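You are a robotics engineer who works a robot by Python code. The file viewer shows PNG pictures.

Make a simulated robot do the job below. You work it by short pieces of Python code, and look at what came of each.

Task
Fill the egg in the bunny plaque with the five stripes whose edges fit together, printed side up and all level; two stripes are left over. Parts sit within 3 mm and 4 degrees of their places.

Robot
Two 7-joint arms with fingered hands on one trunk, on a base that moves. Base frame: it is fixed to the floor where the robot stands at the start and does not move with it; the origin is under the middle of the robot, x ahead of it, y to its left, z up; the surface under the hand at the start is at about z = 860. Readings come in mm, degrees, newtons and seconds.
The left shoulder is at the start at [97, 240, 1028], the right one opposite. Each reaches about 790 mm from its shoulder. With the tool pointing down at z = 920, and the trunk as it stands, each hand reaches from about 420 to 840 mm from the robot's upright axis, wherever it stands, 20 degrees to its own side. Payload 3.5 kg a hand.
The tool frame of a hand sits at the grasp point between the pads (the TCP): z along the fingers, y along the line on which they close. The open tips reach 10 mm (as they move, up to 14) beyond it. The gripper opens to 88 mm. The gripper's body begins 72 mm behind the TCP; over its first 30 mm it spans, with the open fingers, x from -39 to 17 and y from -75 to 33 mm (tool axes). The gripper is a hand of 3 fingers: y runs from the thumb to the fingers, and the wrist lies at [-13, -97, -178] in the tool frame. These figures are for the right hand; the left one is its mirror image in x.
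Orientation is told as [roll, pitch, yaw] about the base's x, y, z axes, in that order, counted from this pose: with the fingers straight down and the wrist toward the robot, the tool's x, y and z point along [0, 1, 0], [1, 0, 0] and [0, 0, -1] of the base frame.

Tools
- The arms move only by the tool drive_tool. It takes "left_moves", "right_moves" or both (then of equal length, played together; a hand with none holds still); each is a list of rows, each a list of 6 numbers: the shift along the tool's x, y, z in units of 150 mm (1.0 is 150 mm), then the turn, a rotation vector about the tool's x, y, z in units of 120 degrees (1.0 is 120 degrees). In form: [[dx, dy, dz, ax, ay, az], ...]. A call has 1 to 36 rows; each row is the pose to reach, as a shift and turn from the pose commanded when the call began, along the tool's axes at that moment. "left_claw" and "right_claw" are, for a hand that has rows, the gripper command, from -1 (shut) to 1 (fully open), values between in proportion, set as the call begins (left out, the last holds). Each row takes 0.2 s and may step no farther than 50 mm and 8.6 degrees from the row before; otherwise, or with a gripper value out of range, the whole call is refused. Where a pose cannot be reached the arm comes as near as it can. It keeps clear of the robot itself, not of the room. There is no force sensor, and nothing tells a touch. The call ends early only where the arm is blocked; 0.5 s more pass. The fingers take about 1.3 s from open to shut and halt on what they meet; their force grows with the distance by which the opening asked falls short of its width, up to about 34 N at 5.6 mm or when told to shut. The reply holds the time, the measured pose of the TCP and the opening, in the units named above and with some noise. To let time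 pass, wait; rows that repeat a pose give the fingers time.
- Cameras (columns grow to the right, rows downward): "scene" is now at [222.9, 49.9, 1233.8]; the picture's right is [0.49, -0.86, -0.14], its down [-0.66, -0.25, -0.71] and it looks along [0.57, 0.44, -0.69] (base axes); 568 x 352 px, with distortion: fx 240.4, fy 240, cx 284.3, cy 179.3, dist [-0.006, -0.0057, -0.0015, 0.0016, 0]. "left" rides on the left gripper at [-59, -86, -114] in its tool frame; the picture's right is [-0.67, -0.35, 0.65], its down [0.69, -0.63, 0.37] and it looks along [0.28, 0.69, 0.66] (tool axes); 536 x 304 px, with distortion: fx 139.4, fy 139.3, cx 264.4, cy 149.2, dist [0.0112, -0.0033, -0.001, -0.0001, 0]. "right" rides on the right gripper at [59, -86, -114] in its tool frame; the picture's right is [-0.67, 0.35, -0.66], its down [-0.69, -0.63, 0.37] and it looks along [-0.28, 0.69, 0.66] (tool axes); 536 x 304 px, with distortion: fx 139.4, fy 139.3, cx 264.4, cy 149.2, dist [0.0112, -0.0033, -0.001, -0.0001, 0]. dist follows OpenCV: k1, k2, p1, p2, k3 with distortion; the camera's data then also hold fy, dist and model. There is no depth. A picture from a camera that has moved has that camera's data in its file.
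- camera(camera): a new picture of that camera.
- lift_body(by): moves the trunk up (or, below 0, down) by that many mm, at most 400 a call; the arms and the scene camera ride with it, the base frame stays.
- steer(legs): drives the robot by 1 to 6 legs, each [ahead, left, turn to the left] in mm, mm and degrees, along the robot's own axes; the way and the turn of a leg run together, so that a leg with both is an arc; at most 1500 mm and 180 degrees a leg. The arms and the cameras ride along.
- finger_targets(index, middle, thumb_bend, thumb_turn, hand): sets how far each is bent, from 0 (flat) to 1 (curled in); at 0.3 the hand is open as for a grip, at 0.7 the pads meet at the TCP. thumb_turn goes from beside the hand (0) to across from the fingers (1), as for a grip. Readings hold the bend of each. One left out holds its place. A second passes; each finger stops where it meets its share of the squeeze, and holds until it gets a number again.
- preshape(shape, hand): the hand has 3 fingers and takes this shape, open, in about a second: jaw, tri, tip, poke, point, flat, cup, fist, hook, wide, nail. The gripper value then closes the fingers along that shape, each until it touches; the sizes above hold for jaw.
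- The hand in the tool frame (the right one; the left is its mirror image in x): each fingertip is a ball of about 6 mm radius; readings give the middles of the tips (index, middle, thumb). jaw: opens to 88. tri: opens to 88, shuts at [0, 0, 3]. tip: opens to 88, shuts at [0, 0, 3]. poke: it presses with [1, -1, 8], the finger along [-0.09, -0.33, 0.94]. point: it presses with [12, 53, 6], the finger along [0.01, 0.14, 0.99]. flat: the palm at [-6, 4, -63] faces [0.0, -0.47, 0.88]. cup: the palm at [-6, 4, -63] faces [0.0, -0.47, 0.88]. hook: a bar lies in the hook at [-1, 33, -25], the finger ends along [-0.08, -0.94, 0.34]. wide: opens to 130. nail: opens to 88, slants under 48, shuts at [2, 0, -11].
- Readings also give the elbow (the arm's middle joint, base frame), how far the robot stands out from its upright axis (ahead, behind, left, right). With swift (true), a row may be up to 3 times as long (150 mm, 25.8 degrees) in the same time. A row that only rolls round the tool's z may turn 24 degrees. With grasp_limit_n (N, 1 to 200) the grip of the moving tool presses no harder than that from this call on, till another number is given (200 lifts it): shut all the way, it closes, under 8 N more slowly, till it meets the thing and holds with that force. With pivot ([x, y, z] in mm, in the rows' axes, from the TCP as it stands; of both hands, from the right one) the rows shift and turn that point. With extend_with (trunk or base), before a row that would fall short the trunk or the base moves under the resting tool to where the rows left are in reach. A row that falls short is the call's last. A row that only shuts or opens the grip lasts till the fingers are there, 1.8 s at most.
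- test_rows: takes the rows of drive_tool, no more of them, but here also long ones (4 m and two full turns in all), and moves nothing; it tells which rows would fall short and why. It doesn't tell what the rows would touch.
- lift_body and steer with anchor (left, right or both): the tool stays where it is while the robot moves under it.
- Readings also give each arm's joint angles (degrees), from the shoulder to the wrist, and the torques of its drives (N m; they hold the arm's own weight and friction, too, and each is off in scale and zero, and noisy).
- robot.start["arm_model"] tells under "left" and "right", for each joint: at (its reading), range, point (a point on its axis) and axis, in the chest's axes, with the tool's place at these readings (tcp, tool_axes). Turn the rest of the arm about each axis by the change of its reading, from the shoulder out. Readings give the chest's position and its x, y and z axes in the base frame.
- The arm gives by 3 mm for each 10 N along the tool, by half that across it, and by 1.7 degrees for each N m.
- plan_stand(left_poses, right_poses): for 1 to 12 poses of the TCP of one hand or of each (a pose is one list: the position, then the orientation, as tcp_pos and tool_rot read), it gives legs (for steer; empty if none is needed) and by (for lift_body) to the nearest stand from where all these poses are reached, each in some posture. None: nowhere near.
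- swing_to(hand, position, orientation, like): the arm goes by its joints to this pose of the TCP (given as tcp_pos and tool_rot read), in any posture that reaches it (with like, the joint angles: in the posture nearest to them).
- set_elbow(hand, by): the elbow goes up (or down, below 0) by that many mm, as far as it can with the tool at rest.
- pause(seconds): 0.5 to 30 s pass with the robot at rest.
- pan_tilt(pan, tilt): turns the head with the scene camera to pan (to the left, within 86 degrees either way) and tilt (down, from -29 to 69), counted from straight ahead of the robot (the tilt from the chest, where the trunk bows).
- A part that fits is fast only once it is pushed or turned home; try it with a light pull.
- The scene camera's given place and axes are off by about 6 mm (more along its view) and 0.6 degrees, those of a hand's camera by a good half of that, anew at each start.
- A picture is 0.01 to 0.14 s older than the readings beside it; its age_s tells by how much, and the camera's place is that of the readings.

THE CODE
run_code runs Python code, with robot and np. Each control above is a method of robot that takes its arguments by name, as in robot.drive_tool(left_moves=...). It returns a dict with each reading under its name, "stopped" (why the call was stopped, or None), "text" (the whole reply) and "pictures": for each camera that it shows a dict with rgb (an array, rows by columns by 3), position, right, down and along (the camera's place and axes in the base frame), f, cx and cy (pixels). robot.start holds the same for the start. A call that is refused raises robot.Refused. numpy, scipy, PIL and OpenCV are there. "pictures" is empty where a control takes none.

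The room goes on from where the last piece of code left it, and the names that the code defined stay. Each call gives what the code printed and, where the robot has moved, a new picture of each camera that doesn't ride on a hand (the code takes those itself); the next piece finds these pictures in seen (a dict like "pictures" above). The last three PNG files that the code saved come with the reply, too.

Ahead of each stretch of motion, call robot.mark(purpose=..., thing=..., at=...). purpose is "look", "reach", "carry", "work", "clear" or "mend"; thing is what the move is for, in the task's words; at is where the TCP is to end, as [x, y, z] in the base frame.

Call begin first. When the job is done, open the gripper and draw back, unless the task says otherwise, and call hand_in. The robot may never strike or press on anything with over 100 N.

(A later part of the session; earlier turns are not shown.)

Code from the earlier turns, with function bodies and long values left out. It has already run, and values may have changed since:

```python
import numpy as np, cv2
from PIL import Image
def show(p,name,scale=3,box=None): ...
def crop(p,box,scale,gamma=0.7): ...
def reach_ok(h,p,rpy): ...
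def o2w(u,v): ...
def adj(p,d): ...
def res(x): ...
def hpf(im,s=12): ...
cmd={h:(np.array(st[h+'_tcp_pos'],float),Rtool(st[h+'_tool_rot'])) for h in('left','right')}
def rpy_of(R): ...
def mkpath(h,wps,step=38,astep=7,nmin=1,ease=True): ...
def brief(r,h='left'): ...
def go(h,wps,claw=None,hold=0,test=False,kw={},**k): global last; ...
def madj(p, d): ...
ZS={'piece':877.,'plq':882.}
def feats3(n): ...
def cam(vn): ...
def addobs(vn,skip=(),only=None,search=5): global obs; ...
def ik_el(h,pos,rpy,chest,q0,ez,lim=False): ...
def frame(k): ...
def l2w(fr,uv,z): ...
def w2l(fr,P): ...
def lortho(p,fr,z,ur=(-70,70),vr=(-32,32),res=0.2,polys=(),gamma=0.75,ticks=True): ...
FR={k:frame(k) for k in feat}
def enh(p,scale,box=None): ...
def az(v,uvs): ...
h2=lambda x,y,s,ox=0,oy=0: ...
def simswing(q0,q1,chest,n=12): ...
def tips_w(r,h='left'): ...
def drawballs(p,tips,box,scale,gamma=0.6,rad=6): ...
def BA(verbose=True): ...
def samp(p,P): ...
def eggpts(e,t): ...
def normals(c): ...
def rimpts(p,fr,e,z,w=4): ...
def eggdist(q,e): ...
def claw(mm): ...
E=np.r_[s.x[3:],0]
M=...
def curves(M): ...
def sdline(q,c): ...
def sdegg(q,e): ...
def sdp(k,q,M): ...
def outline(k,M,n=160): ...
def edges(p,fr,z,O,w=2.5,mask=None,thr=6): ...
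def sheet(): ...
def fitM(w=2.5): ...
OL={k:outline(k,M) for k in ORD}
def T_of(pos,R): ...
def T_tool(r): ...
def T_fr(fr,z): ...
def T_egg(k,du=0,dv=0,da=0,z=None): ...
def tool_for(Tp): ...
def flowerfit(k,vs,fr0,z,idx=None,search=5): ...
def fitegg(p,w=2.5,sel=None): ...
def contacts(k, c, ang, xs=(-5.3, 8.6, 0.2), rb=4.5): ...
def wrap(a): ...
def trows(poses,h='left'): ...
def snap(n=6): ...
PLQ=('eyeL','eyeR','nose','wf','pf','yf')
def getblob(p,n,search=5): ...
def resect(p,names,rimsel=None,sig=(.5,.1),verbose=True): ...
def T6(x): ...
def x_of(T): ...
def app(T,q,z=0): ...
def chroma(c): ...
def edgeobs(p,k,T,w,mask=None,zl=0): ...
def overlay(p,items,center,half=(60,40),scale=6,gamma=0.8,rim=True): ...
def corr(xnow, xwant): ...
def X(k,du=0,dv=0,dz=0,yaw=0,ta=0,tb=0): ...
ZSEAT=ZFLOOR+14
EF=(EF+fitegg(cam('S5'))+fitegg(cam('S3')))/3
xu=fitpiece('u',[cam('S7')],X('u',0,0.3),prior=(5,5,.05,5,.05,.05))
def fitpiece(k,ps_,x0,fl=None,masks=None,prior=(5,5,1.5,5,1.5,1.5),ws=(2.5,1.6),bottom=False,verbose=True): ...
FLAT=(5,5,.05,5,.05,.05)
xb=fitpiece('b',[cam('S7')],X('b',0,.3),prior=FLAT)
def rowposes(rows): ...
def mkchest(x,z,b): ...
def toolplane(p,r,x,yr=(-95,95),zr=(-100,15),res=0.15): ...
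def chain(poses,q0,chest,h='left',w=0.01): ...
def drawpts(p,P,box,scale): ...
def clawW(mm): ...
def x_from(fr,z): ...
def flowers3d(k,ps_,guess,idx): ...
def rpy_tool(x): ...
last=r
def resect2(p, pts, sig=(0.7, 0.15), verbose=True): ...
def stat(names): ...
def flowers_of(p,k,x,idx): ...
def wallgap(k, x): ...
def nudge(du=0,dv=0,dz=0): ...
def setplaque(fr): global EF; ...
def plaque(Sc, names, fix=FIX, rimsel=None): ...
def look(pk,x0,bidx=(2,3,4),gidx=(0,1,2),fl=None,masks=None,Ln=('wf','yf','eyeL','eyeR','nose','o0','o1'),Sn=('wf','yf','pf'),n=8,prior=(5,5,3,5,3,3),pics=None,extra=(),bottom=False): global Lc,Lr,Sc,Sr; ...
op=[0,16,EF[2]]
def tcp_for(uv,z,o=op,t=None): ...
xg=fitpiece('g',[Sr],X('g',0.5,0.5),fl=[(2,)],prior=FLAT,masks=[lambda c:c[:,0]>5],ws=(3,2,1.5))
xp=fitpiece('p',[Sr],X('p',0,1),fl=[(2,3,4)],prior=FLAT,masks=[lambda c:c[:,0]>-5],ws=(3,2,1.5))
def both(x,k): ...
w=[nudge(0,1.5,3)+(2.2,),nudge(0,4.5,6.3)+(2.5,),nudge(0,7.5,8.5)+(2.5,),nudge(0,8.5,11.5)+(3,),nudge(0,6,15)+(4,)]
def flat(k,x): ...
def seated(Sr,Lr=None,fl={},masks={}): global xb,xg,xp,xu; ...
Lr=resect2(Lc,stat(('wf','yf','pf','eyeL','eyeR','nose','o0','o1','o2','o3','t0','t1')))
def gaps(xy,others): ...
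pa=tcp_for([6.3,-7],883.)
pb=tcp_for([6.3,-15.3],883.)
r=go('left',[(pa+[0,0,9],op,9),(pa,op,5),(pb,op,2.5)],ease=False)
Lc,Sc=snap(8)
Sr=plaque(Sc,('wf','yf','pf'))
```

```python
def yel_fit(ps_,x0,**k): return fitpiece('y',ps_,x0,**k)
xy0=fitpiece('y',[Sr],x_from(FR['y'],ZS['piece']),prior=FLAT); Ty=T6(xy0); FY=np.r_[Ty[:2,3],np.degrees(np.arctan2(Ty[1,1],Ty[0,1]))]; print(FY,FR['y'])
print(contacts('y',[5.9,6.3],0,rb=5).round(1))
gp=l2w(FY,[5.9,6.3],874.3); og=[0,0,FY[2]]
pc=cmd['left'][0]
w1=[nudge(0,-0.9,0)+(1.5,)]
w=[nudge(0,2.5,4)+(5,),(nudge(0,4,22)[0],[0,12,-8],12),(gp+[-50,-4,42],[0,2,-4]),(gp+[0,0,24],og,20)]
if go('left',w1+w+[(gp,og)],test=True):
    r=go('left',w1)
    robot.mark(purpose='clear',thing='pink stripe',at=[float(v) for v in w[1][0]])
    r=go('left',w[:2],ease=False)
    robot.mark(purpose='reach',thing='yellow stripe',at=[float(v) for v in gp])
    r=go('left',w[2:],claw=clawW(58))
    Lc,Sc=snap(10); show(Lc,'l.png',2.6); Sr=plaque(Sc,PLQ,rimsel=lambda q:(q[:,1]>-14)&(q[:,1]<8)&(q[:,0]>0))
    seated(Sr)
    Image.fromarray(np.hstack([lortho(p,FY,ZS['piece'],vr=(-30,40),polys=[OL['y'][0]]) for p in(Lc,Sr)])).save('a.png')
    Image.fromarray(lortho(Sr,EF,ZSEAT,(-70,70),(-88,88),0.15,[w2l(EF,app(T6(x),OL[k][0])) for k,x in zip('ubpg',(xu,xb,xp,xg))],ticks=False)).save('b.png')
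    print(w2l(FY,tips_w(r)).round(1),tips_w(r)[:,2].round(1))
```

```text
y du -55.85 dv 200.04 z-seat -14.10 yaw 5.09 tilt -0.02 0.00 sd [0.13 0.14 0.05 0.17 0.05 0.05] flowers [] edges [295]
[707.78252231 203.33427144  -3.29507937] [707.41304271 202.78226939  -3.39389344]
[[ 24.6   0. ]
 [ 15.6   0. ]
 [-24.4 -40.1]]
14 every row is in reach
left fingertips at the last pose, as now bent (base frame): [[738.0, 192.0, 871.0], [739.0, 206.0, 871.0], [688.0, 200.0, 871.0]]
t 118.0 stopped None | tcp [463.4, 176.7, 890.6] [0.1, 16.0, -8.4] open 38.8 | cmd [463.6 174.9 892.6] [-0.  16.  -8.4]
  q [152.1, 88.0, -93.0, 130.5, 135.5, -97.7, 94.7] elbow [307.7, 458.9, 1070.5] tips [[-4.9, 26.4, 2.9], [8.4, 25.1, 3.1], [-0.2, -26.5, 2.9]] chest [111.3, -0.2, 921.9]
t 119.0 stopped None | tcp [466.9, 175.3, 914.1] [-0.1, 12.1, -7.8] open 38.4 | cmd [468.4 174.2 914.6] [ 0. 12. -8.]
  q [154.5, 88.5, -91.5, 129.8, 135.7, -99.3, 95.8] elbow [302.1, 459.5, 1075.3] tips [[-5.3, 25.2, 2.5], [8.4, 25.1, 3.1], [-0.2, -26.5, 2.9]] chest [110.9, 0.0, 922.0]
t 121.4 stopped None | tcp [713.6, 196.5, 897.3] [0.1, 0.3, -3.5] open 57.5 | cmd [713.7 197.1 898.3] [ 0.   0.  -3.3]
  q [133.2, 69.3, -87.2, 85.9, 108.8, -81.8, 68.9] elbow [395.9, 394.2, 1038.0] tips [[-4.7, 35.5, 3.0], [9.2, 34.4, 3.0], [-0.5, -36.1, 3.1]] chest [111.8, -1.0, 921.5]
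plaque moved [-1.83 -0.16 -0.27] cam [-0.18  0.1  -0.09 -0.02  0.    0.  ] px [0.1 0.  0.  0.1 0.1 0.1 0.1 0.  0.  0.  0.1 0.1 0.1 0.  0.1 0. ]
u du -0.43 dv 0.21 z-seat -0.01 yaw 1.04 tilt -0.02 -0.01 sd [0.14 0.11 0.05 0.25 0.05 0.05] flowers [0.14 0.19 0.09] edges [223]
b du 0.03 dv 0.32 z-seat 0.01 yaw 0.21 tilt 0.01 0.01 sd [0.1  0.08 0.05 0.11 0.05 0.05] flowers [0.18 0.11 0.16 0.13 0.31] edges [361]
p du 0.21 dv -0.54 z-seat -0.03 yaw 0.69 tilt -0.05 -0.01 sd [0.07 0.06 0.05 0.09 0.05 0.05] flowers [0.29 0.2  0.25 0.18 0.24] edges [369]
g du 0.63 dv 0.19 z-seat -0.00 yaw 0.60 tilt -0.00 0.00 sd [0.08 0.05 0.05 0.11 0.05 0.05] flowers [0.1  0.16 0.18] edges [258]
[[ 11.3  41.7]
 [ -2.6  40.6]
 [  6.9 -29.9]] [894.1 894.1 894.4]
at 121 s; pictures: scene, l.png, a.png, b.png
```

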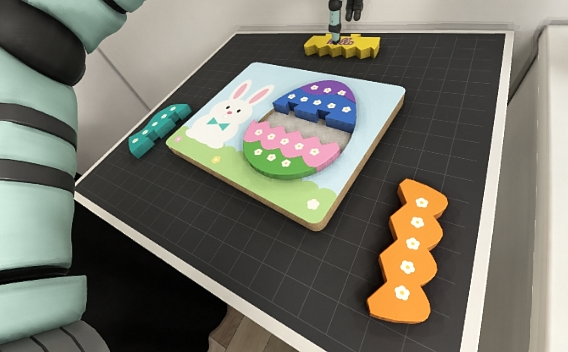

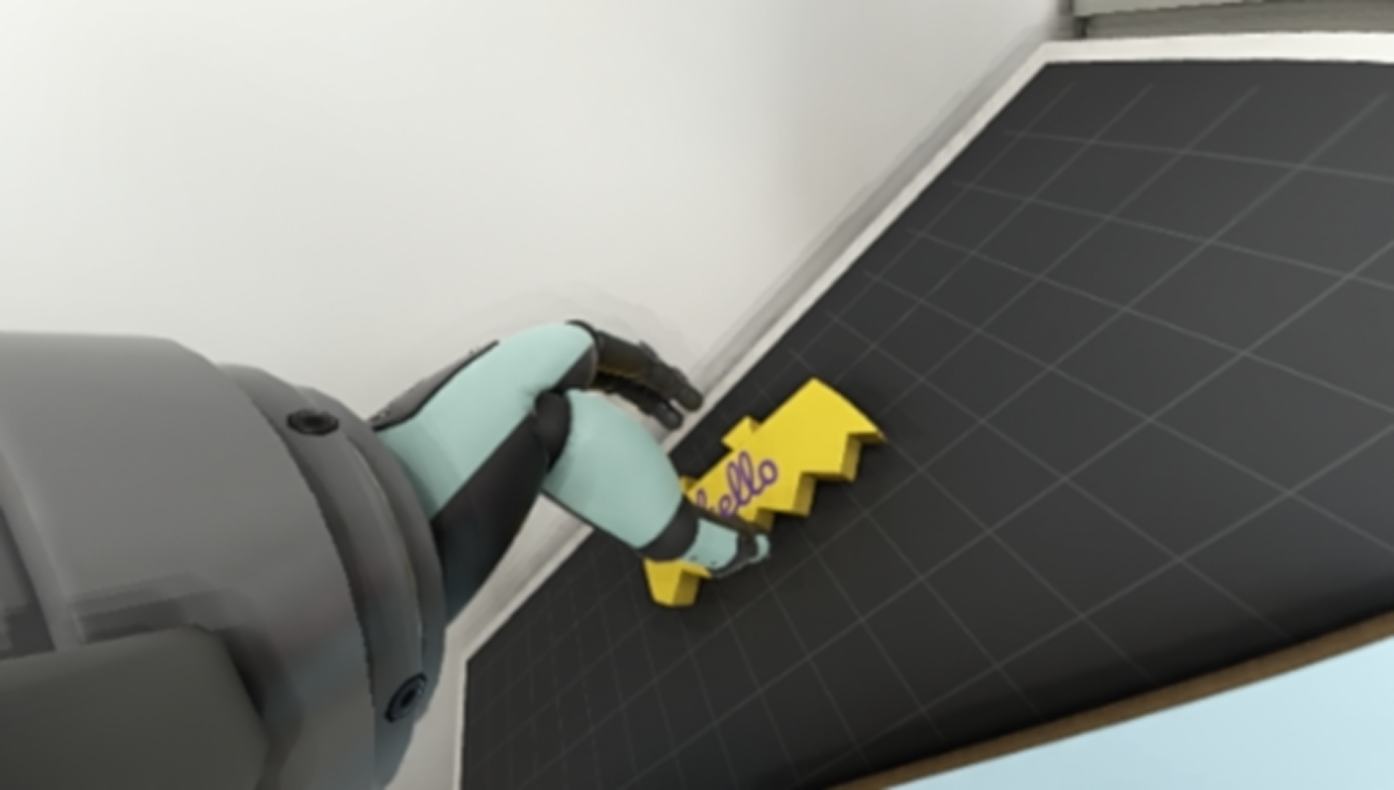

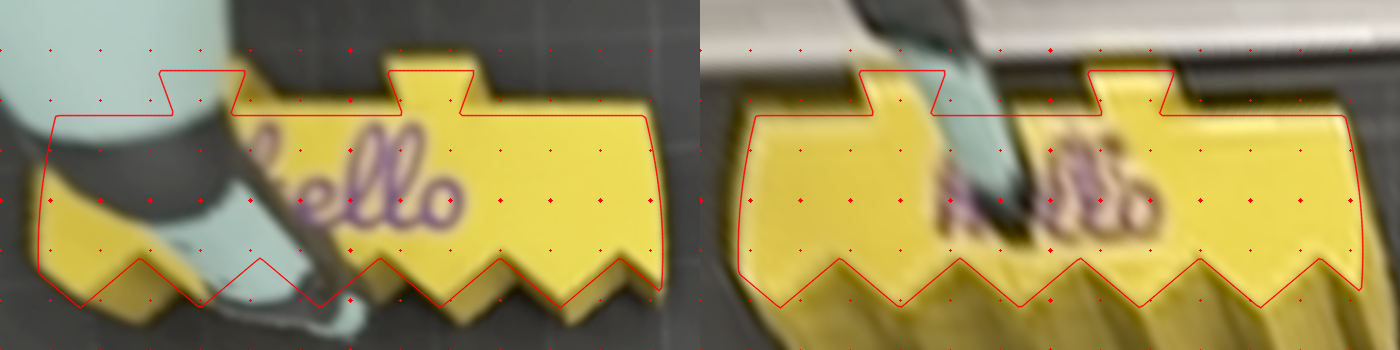

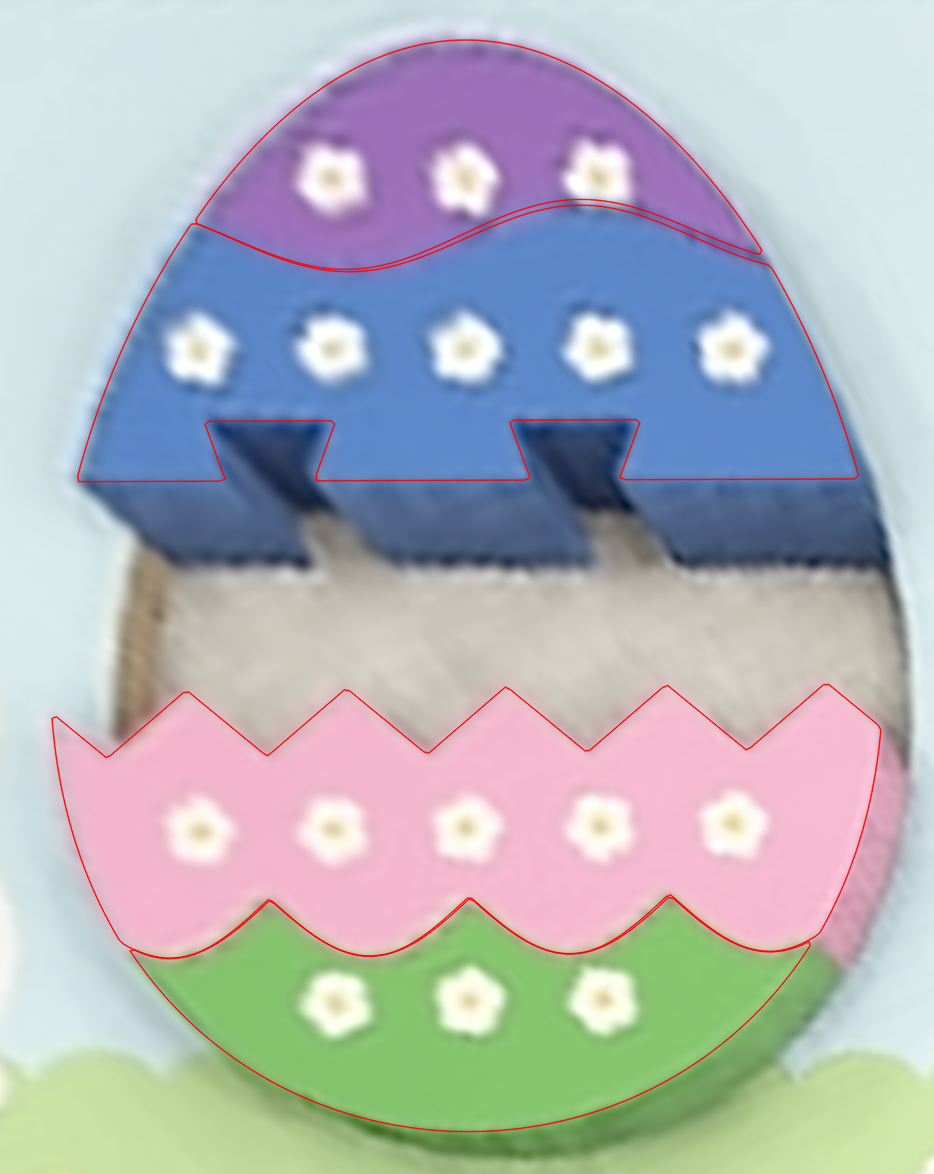

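```python
gp=l2w(FY,[5.7,7.3],874.6)
r=go('left',[(gp,og)],step=12); print(w2l(FY,tips_w(r)).round(1),tips_w(r)[:,2].round(1))
Lc,Sc=snap(6)
def yel_in_hand(Lc,z,prior=(5,5,3,5,.3,.3)):
    x=fitpiece('y',[Lc],x_from(FY,z),masks=[lambda c:(c[:,0]>22)|((c[:,0]<-48)&(c[:,1]<0))],prior=prior,ws=(3.5,2.5,1.5),bottom=True,verbose=False); T=T6(x)
    print('yellow as the hand camera sees it',w2l(FY,T[:3,3]).round(1),T[2,3].round(1),'tips in piece',app(np.linalg.inv(T),tips_w(last)).round(1).tolist()); return x
x=yel_in_hand(Lc,ZS['piece'])
Image.fromarray(np.hstack([overlay(p,[('y',x)],T6(x)[:3,3],(58,50),6,rim=False) for p in(Lc,Sc)])).save('a.png')
```

```text
t 122.4 stopped None | tcp [714.0, 197.9, 874.7] [0.2, 0.2, -3.5] open 57.5 | cmd [714.7 197.2 874.6] [ 0.   0.  -3.3]
  q [130.8, 69.8, -87.4, 88.0, 105.7, -79.2, 69.8] elbow [395.5, 401.8, 1028.7] tips [[-4.7, 35.5, 3.0], [9.2, 34.4, 3.0], [-0.5, -36.1, 3.1]] chest [111.9, -0.9, 921.5]
[[  9.9  42. ]
 [ -4.   40.9]
 [  5.4 -29.6]] [871.6 871.6 871.7]
yellow as the hand camera sees it [-0.8  0.3] 873.0 tips in piece [[10.6, 41.7, -1.4], [-3.3, 40.6, -1.3], [6.2, -29.9, -1.4]]
at 122 s; pictures: scene, a.png
```

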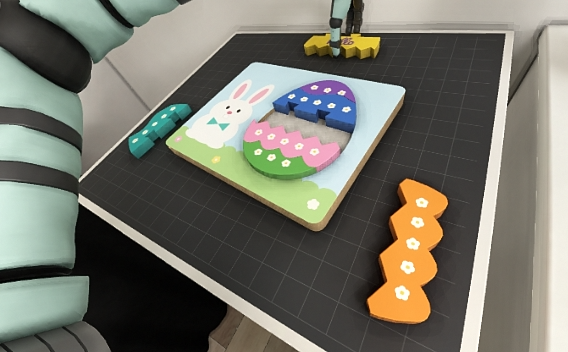

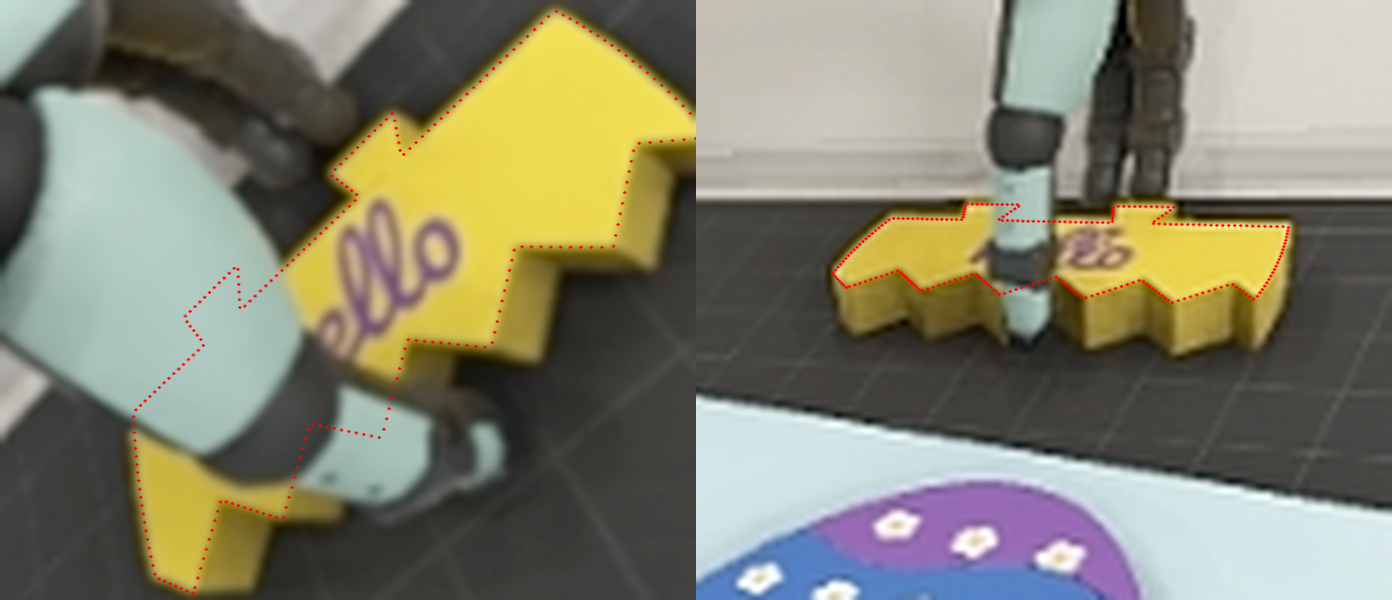

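```python
gp=gp+[0,0,-1.5]
r=go('left',[(gp,og)])
r=go('left',[(gp,og)],claw=-1,kw=dict(grasp_limit_n=9)); rg=r
La,Sa=snap(4); xa=yel_in_hand(La,ZS['piece'])
robot.mark(purpose='carry',thing='yellow stripe into the gap between blue and pink',at=[507,171,897])
r=go('left',[(gp+[-2,0,28],og)],step=8,ease=False)
Lb,Sb=snap(6); zt=ZS['piece']+(last['left_tcp_pos'][2]-rg['left_tcp_pos'][2])
x=fitpiece('y',[Lb],xa+[0,-2,zt-ZS['piece'],0,0,0],masks=[lambda c:(c[:,0]>22)|((c[:,0]<-48)&(c[:,1]<0))],prior=(5,5,3,5,3,3),ws=(3.5,2.5,1.5),bottom=True)
print('tips in piece',app(np.linalg.inv(T6(x)),tips_w(last)).round(1).tolist())
HT=np.linalg.inv(T_tool(last))@T6(x)
Image.fromarray(np.hstack([overlay(p,[('y',x)],T6(x)[:3,3],(58,50),6,rim=False) for p in(Lb,Sb)])).save('a.png')
Image.fromarray(np.hstack([crop(p,(200,90,380,240),4,.8) for p in(La,Lb)])).save('l.png')
```

```text
t 123.0 stopped None | tcp [715.0, 198.6, 875.1] [0.1, 0.2, -3.5] open 57.5 | cmd [714.7 197.2 873.1] [ 0.   0.  -3.3]
  q [130.6, 69.9, -87.4, 88.1, 105.5, -79.0, 69.7] elbow [396.0, 406.3, 1029.2] tips [[-4.7, 35.5, 3.0], [9.2, 34.4, 3.0], [-0.5, -36.1, 3.1]] chest [111.8, -0.9, 921.5]
t 124.5 stopped None | tcp [715.1, 198.5, 875.1] [0.2, 0.2, -3.5] open 34.3 | cmd [714.7 197.2 873.1] [ 0.   0.  -3.3]
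  q [130.6, 69.9, -87.4, 88.1, 105.5, -79.0, 69.8] elbow [396.0, 406.3, 1029.2] tips [[-5.5, 24.1, 2.9], [9.0, 14.7, 2.9], [-0.1, -28.0, 2.8]] chest [111.8, -0.9, 921.5]
yellow as the hand camera sees it [-0.8  0.5] 874.3 tips in piece [[10.3, 31.3, -2.1], [-4.1, 21.7, -2.0], [5.6, -20.9, -1.9]]
t 125.8 stopped None | tcp [711.7, 197.5, 902.2] [0.1, 0.2, -3.5] open 30.4 | cmd [712.7 197.2 901.1] [ 0.   0.  -3.3]
  q [133.2, 69.7, -86.4, 86.3, 109.1, -82.8, 69.1] elbow [393.1, 400.6, 1040.6] tips [[-5.0, 22.2, 2.4], [10.5, 12.6, 2.3], [-0.1, -26.8, 2.0]] chest [111.7, -0.9, 921.6]
y du -56.03 dv 196.98 z-seat 15.10 yaw 4.90 tilt -0.12 -0.01 sd [0.08 0.19 0.24 0.17 0.36 0.26] flowers [] edges [175, 43]
tips in piece [[10.7, 30.2, -3.3], [-4.8, 20.5, -3.2], [5.9, -18.8, -2.8]]
at 126 s; pictures: scene, a.png, l.png
```

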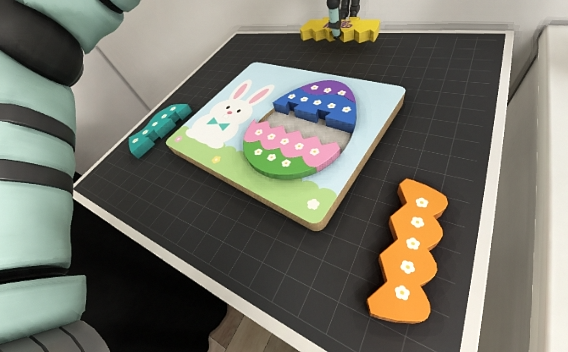

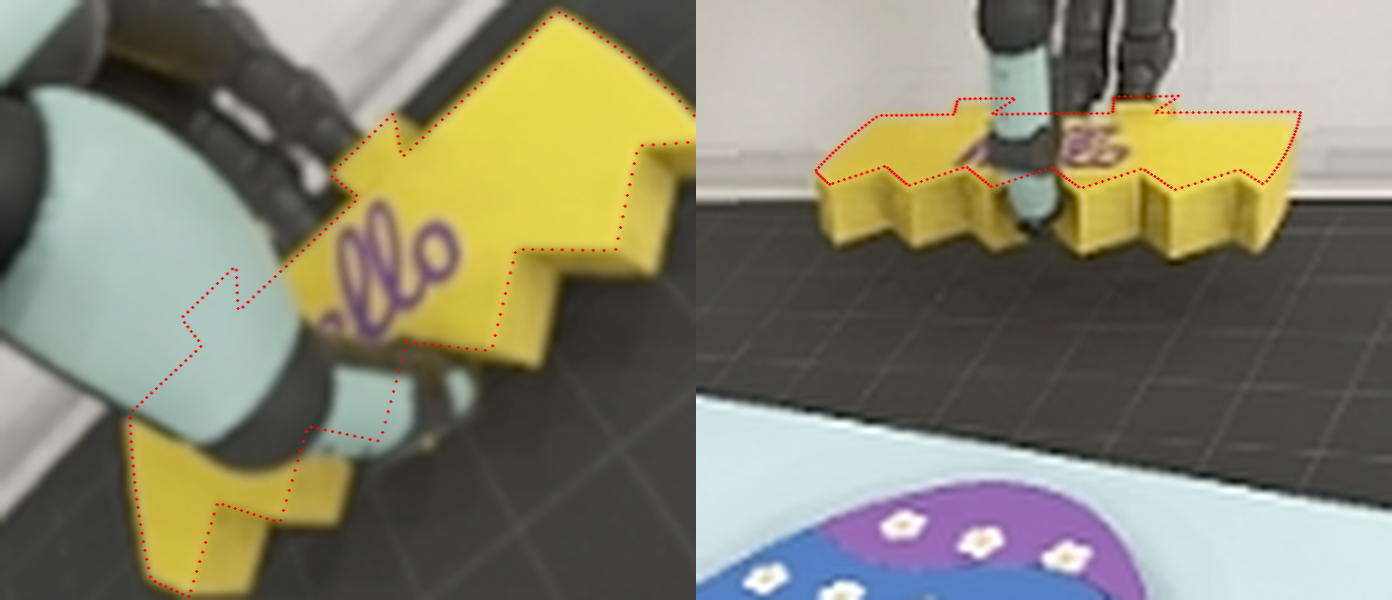

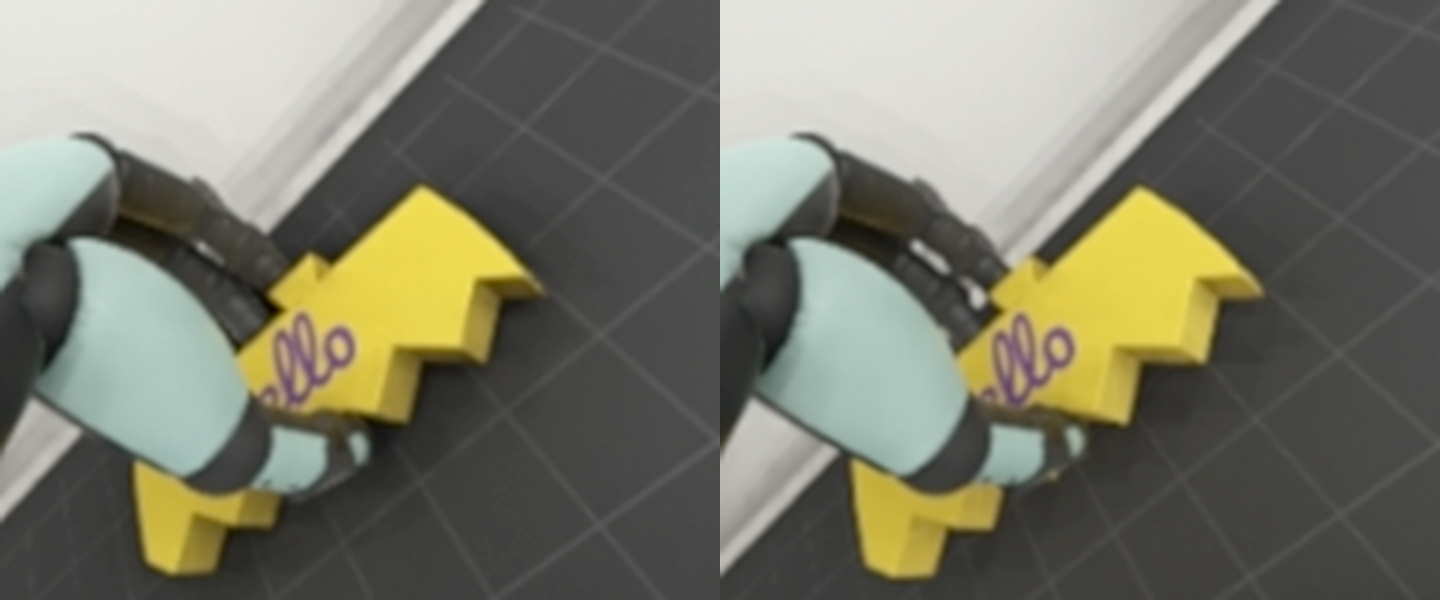

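```python
p1,R1_=tool_for(T6(X('y',0,0,18,0.3,-1,0))); print(p1,rpy_of(R1_))
p0=cmd['left'][0]
w=[(p0+[-22,-2,12],[0,0,-4],16),(p1+[16,-2,8],R1_,32),(p1,R1_,10)]
if go('left',w,test=True):
    r=go('left',w)
    Lc,Sc=snap(12); show(Lc,'l.png',6,(190,90,400,260)); show(Sc,'b.png',6,(200,50,420,230))
```

```text
[508.02955397 170.83885293 904.98045791] [ 0.11043264  1.07651308 -8.10480328]
11 every row is in reach
left fingertips at the last pose, as now bent (base frame): [[529.0, 164.0, 901.0], [522.0, 180.0, 902.0], [482.0, 175.0, 903.0]]
t 128.2 stopped None | tcp [507.7, 172.1, 904.0] [0.2, 1.2, -8.0] open 29.6 | cmd [508.  170.8 905. ] [ 0.1  1.1 -8.1]
  q [143.8, 88.7, -84.8, 132.1, 118.1, -93.2, 96.6] elbow [310.5, 464.7, 1060.8] tips [[-5.0, 22.2, 2.4], [9.1, 14.3, 3.1], [-0.1, -26.8, 2.0]] chest [109.8, -0.0, 925.7]
at 128 s; pictures: scene, l.png, b.png
```

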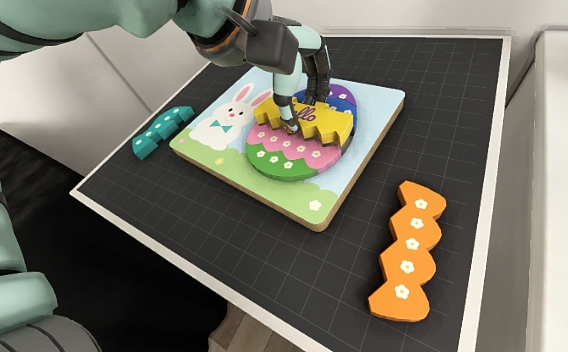

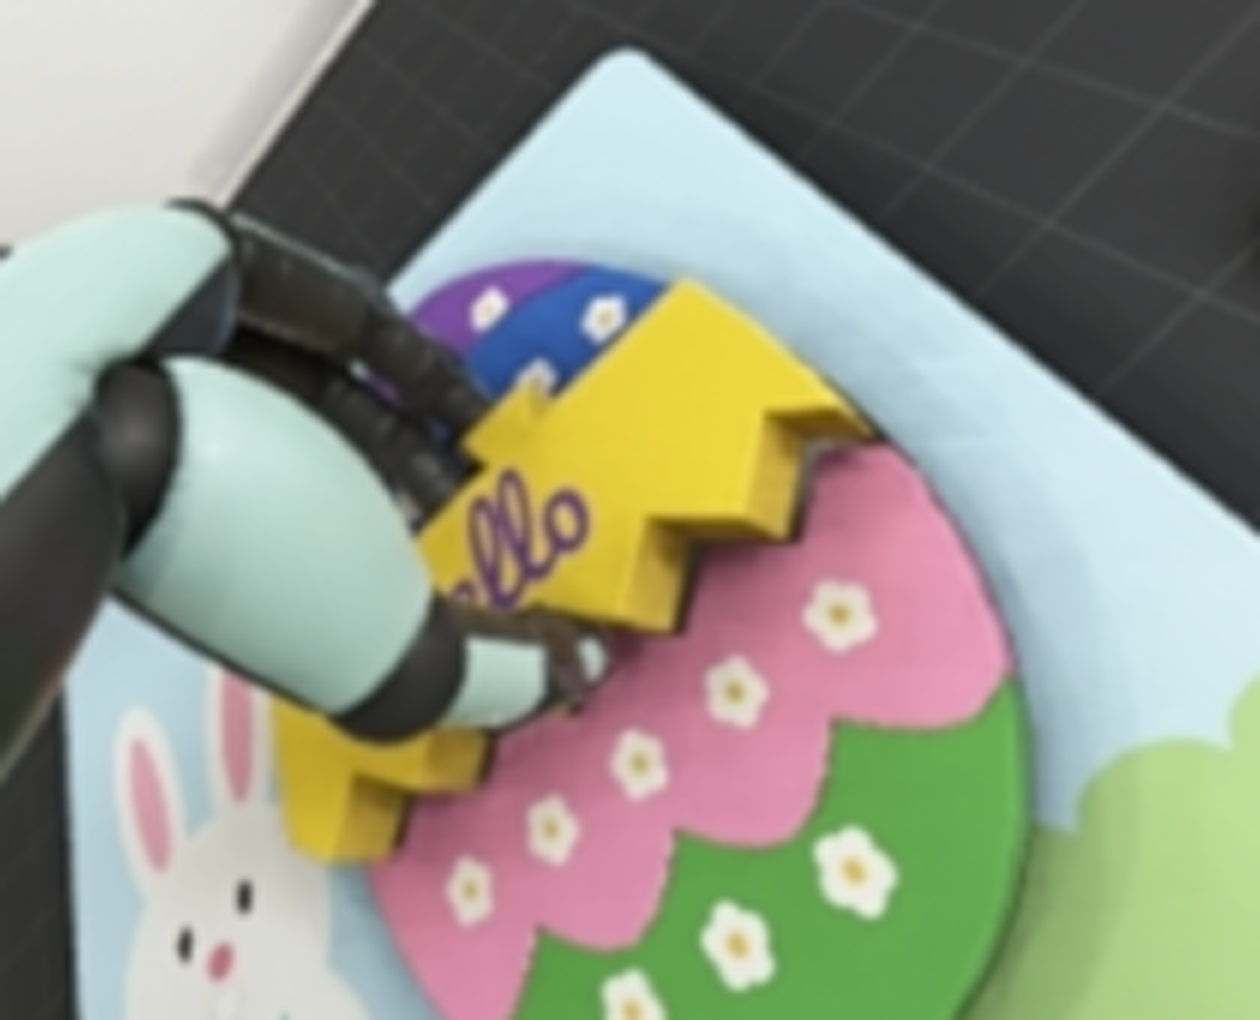

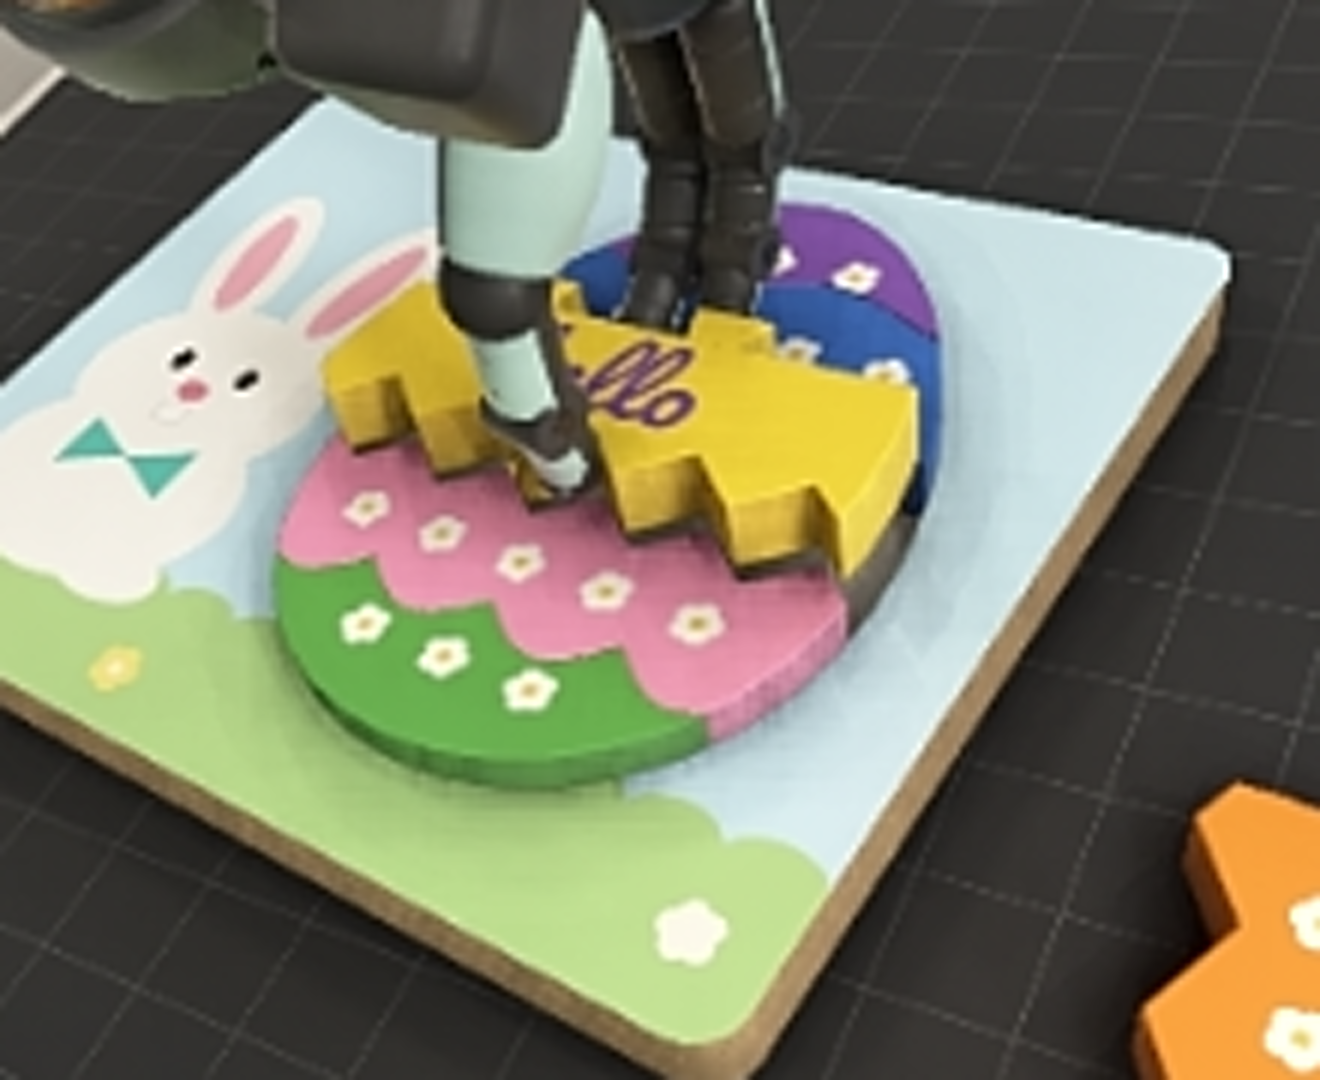

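```python
mL=lambda c:(c[:,0]>20)|((c[:,0]<-38)&(c[:,1]<-4))|((c[:,0]>-3)&(c[:,1]>14))
mS=lambda c:(c[:,0]>14)|((c[:,0]<-22)&(c[:,1]<0))|(c[:,0]<-56)|((c[:,0]>-10)&(c[:,1]>14))
def lookY(x0,pics=None,n=10,bottom=True,prior=(5,5,3,5,3,3),show_=True):
    global Lr,Sr,Lc,Sc
    Lc,Sc=snap(n) if pics is None else pics
    Sr=plaque(Sc,PLQ)
    ref=flowers_of(Sr,'p',xp,range(5))+flowers_of(Sr,'g',xg,range(3))+flowers_of(Sr,'u',xu,(2,))
    Lr=resect2(Lc,stat(('wf','yf','eyeL','eyeR','nose','o0','o1','o2'))+ref)
    x=fitpiece('y',[Lr,Sr],x0,masks=[mL,mS],prior=prior,ws=(3,2,1.4),bottom=bottom)
    Pb=app(T6(x),[[-29.7,22],[16,22],[-58,16],[58,16],[0,-16]],-14)
    print('  underside: tabs at',(w2l(EF,Pb[:2])-[[-29.7,20],[16,20]]).round(2).tolist(),'heights over the neighbours',(Pb[:,2]-ZSEAT).round(1))
    if show_: Image.fromarray(np.hstack([overlay(p,[('y',x),('p',xp)],T6(x)[:3,3]-[5,8,5],(58,50),6,rim=False) for p in(Lr,Sr)])).save('a.png')
    return x
def gapsB(x):
    P=app(T6(x),OL['y'][0],-14); out={}
    for k,xx in(('b',xb),('p',xp)):
        q=app(np.linalg.inv(T6(xx)),P)[:,:2]; out[k]=round(float(sdp(k,q,M).min()),2)
    q=w2l(EF,P); d=-sdegg(q,E); out['L']=round(float(d[q[:,0]<0].min()),2); out['R']=round(float(d[q[:,0]>0].min()),2)
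    return out
xy=lookY(x_of(T_tool(last)@HT),pics=(Lc,Sc)); print(gapsB(xy))
x2=fitpiece('y',[Lr,Sr],xy,masks=[mL,mS],ws=(2,1.4),bottom=False)
x3=fitpiece('y',[Lr],xy,masks=[mL],ws=(2,1.4),bottom=True,prior=(5,5,.05,5,3,3)); x4=fitpiece('y',[Sr],xy,masks=[mS],ws=(2,1.4),bottom=True,prior=(5,5,.05,5,3,3))
_=fitpiece('p',[Lr,Sr],xp,masks=[lambda c:c[:,1]<8]*2,prior=(5,5,1,5,1,1))
```

```text
plaque moved [-1.83 -0.21 -0.25] cam [-0.14  0.15 -0.11 -0.02  0.01 -0.  ] px [0.  0.  0.1 0.  0.  0.1 0.  0.1 0.  0.  0.1 0.  0.  0.  0.  0.1]
resect 14 [ 0.97 -1.31  0.12 -0.03  0.06  0.03] px [0.  0.  0.  0.1 0.  0.  0.1 0.3 0.1 0.1 0.1 0.  0.  0.1]
y du -1.26 dv -0.07 z-seat 16.69 yaw 0.58 tilt -1.10 -1.49 sd [0.07 0.09 0.11 0.08 0.17 0.09] flowers [] edges [195, 54, 264, 58]
  underside: tabs at [[-1.1, -0.65], [-1.12, -0.18]] heights over the neighbours [1.5 2.7 0.9 3.9 3. ]
{'b': -0.72, 'p': 0.29, 'L': -0.47, 'R': 1.08}
y du -1.42 dv 0.13 z-seat 16.60 yaw 0.60 tilt -1.16 -1.39 sd [0.07 0.1  0.12 0.09 0.18 0.1 ] flowers [] edges [188, 262]
y du -1.28 dv -0.11 z-seat 16.68 yaw 0.53 tilt -1.15 -1.58 sd [0.06 0.07 0.05 0.11 0.27 0.15] flowers [] edges [204, 54]
y du -1.22 dv -0.04 z-seat 16.71 yaw 0.66 tilt -1.11 -1.44 sd [0.08 0.08 0.05 0.12 0.21 0.09] flowers [] edges [261, 58]
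p du 0.07 dv -0.30 z-seat -0.57 yaw 0.68 tilt -0.96 -0.22 sd [0.06 0.05 0.12 0.06 0.39 0.1 ] flowers [0.82 0.75 0.63 0.54 0.55 0.55 0.45 0.6  0.41 0.41] edges [198, 198]
at 128 s; pictures: a.png
```

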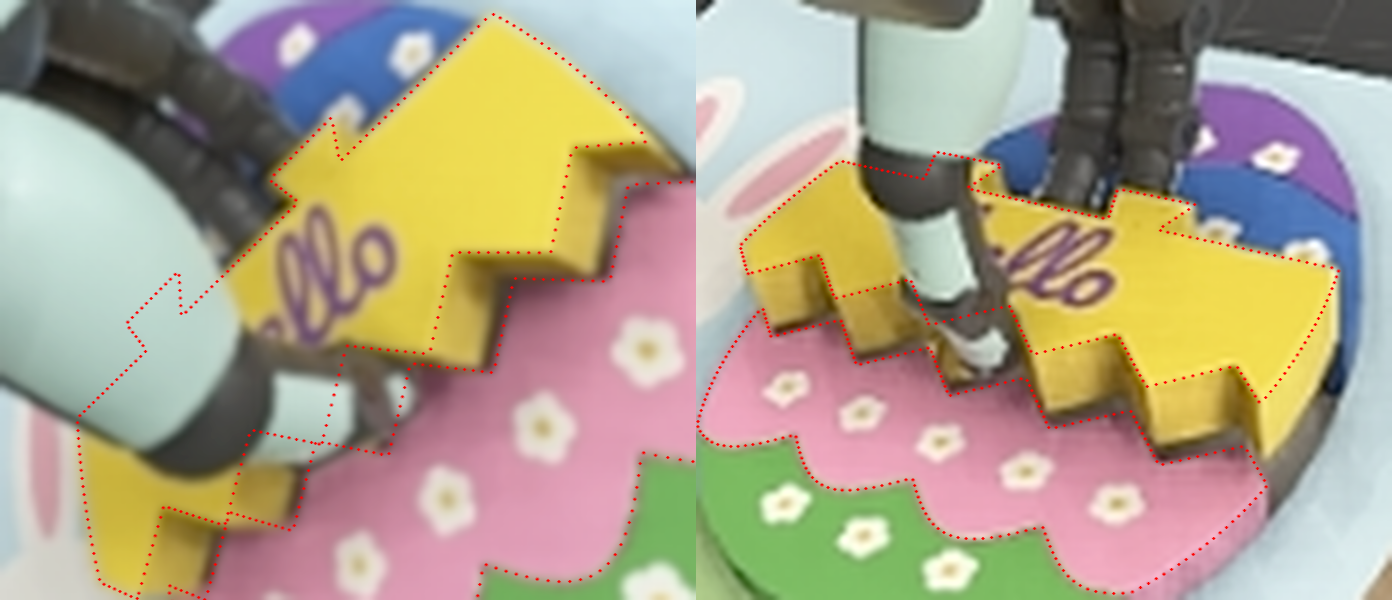

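```python
want=X('y',0.05,0.35,16.0,0.25,-1.0,0)
a=corr(xy,want)
robot.mark(purpose='carry',thing='yellow stripe into the gap between blue and pink',at=[float(v) for v in a[0]-[0,0,6]])
r=go('left',[a])
xy=lookY(want); print(gapsB(xy))
```

```text
t 128.9 stopped None | tcp [508.6, 169.9, 904.3] [1.6, 1.2, -8.4] open 29.6 | cmd [508.2 169.4 904.1] [ 1.6  1.  -8.4]
  q [144.1, 87.8, -85.0, 132.2, 118.0, -94.2, 96.9] elbow [312.5, 462.0, 1062.3] tips [[-5.0, 22.2, 2.4], [9.1, 14.3, 3.1], [-0.1, -26.8, 2.0]] chest [109.9, -0.2, 925.7]
plaque moved [-1.82 -0.17 -0.25] cam [-0.06  0.15 -0.16 -0.01  0.01 -0.  ] px [0.1 0.  0.1 0.  0.  0.1 0.  0.1 0.  0.1 0.1 0.  0.  0.  0.  0. ]
resect 14 [ 1.25 -0.16 -0.1  -0.02  0.03  0.01] px [0.1 0.1 0.1 0.  0.1 0.1 0.1 0.2 0.  0.1 0.1 0.1 0.1 0. ]
y du -0.02 dv -0.07 z-seat 15.94 yaw 0.13 tilt -1.16 -0.10 sd [0.07 0.09 0.12 0.08 0.17 0.09] flowers [] edges [194, 54, 268, 63]
  underside: tabs at [[-0.05, -0.42], [-0.05, -0.32]] heights over the neighbours [1.4 1.5 1.5 1.7 2.3]
{'b': 0.36, 'p': 0.41, 'L': 0.32, 'R': 0.25}
at 129 s; pictures: scene, a.png
```

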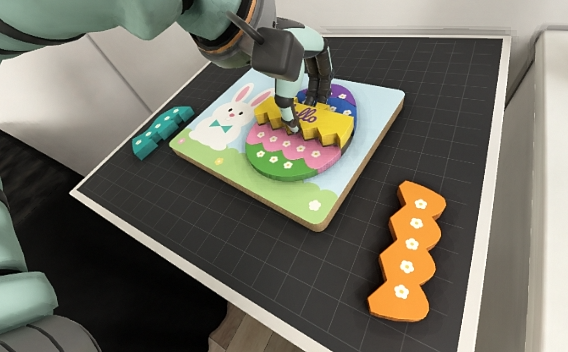

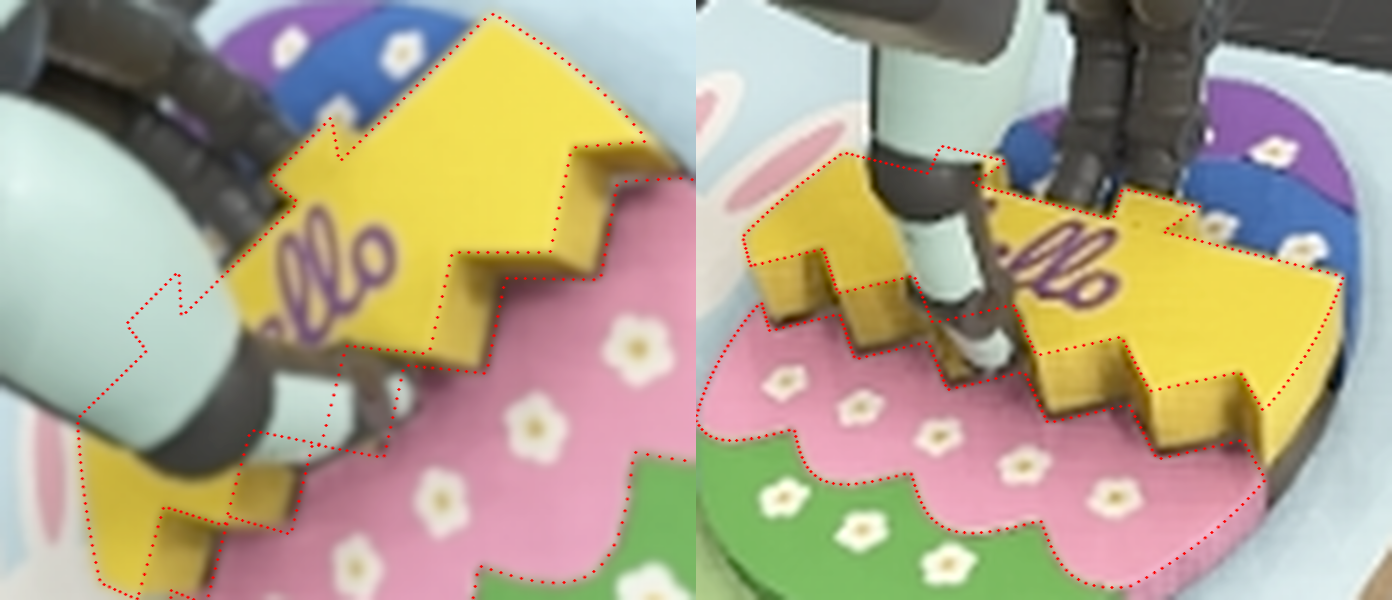

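```python
r=go('left',[nudge(-0.05,0.5,-1.2)+(1.3,),nudge(-0.05,0.5,-5.0)+(1.4,)],ease=False)
xy=lookY(xy+[0,.5,-5,0,0,0],bottom=False); print(gapsB(xy)); print(last['left_joint torques'])
show(Sr,'b.png',8,(240,70,390,190))
```

```text
t 129.9 stopped None | tcp [507.6, 171.4, 898.0] [1.6, 1.2, -8.4] open 30.0 | cmd [508.7 169.4 899.1] [ 1.6  1.  -8.4]
  q [143.4, 87.9, -85.1, 132.8, 116.9, -93.7, 97.2] elbow [311.7, 459.7, 1064.0] tips [[-5.0, 22.2, 2.4], [9.1, 14.3, 3.1], [-0.1, -26.8, 2.0]] chest [109.8, -0.2, 925.8]
plaque moved [-1.83 -0.16 -0.25] cam [-0.08  0.16  0.12 -0.01  0.   -0.  ] px [0.1 0.  0.1 0.  0.  0.1 0.  0.1 0.  0.1 0.  0.  0.  0.  0.  0.1]
resect 14 [-0.19 -0.09 -0.86  0.06 -0.1  -0.02] px [0.1 0.1 0.1 0.  0.1 0.  0.1 0.3 0.1 0.1 0.1 0.1 0.1 0.1]
y du -0.01 dv 0.53 z-seat 11.18 yaw 0.13 tilt -0.86 -0.06 sd [0.07 0.1  0.12 0.09 0.17 0.1 ] flowers [] edges [196, 239]
  underside: tabs at [[-0.04, 0.25], [-0.04, 0.36]] heights over the neighbours [-3.2 -3.1 -3.1 -3.  -2.6]
{'b': 0.6, 'p': 0.93, 'L': 0.24, 'R': 0.23}
[6.72, 0.31, 4.27, -2.67, 0.0, 0.13, -0.09]
at 130 s; pictures: scene, a.png, b.png
```

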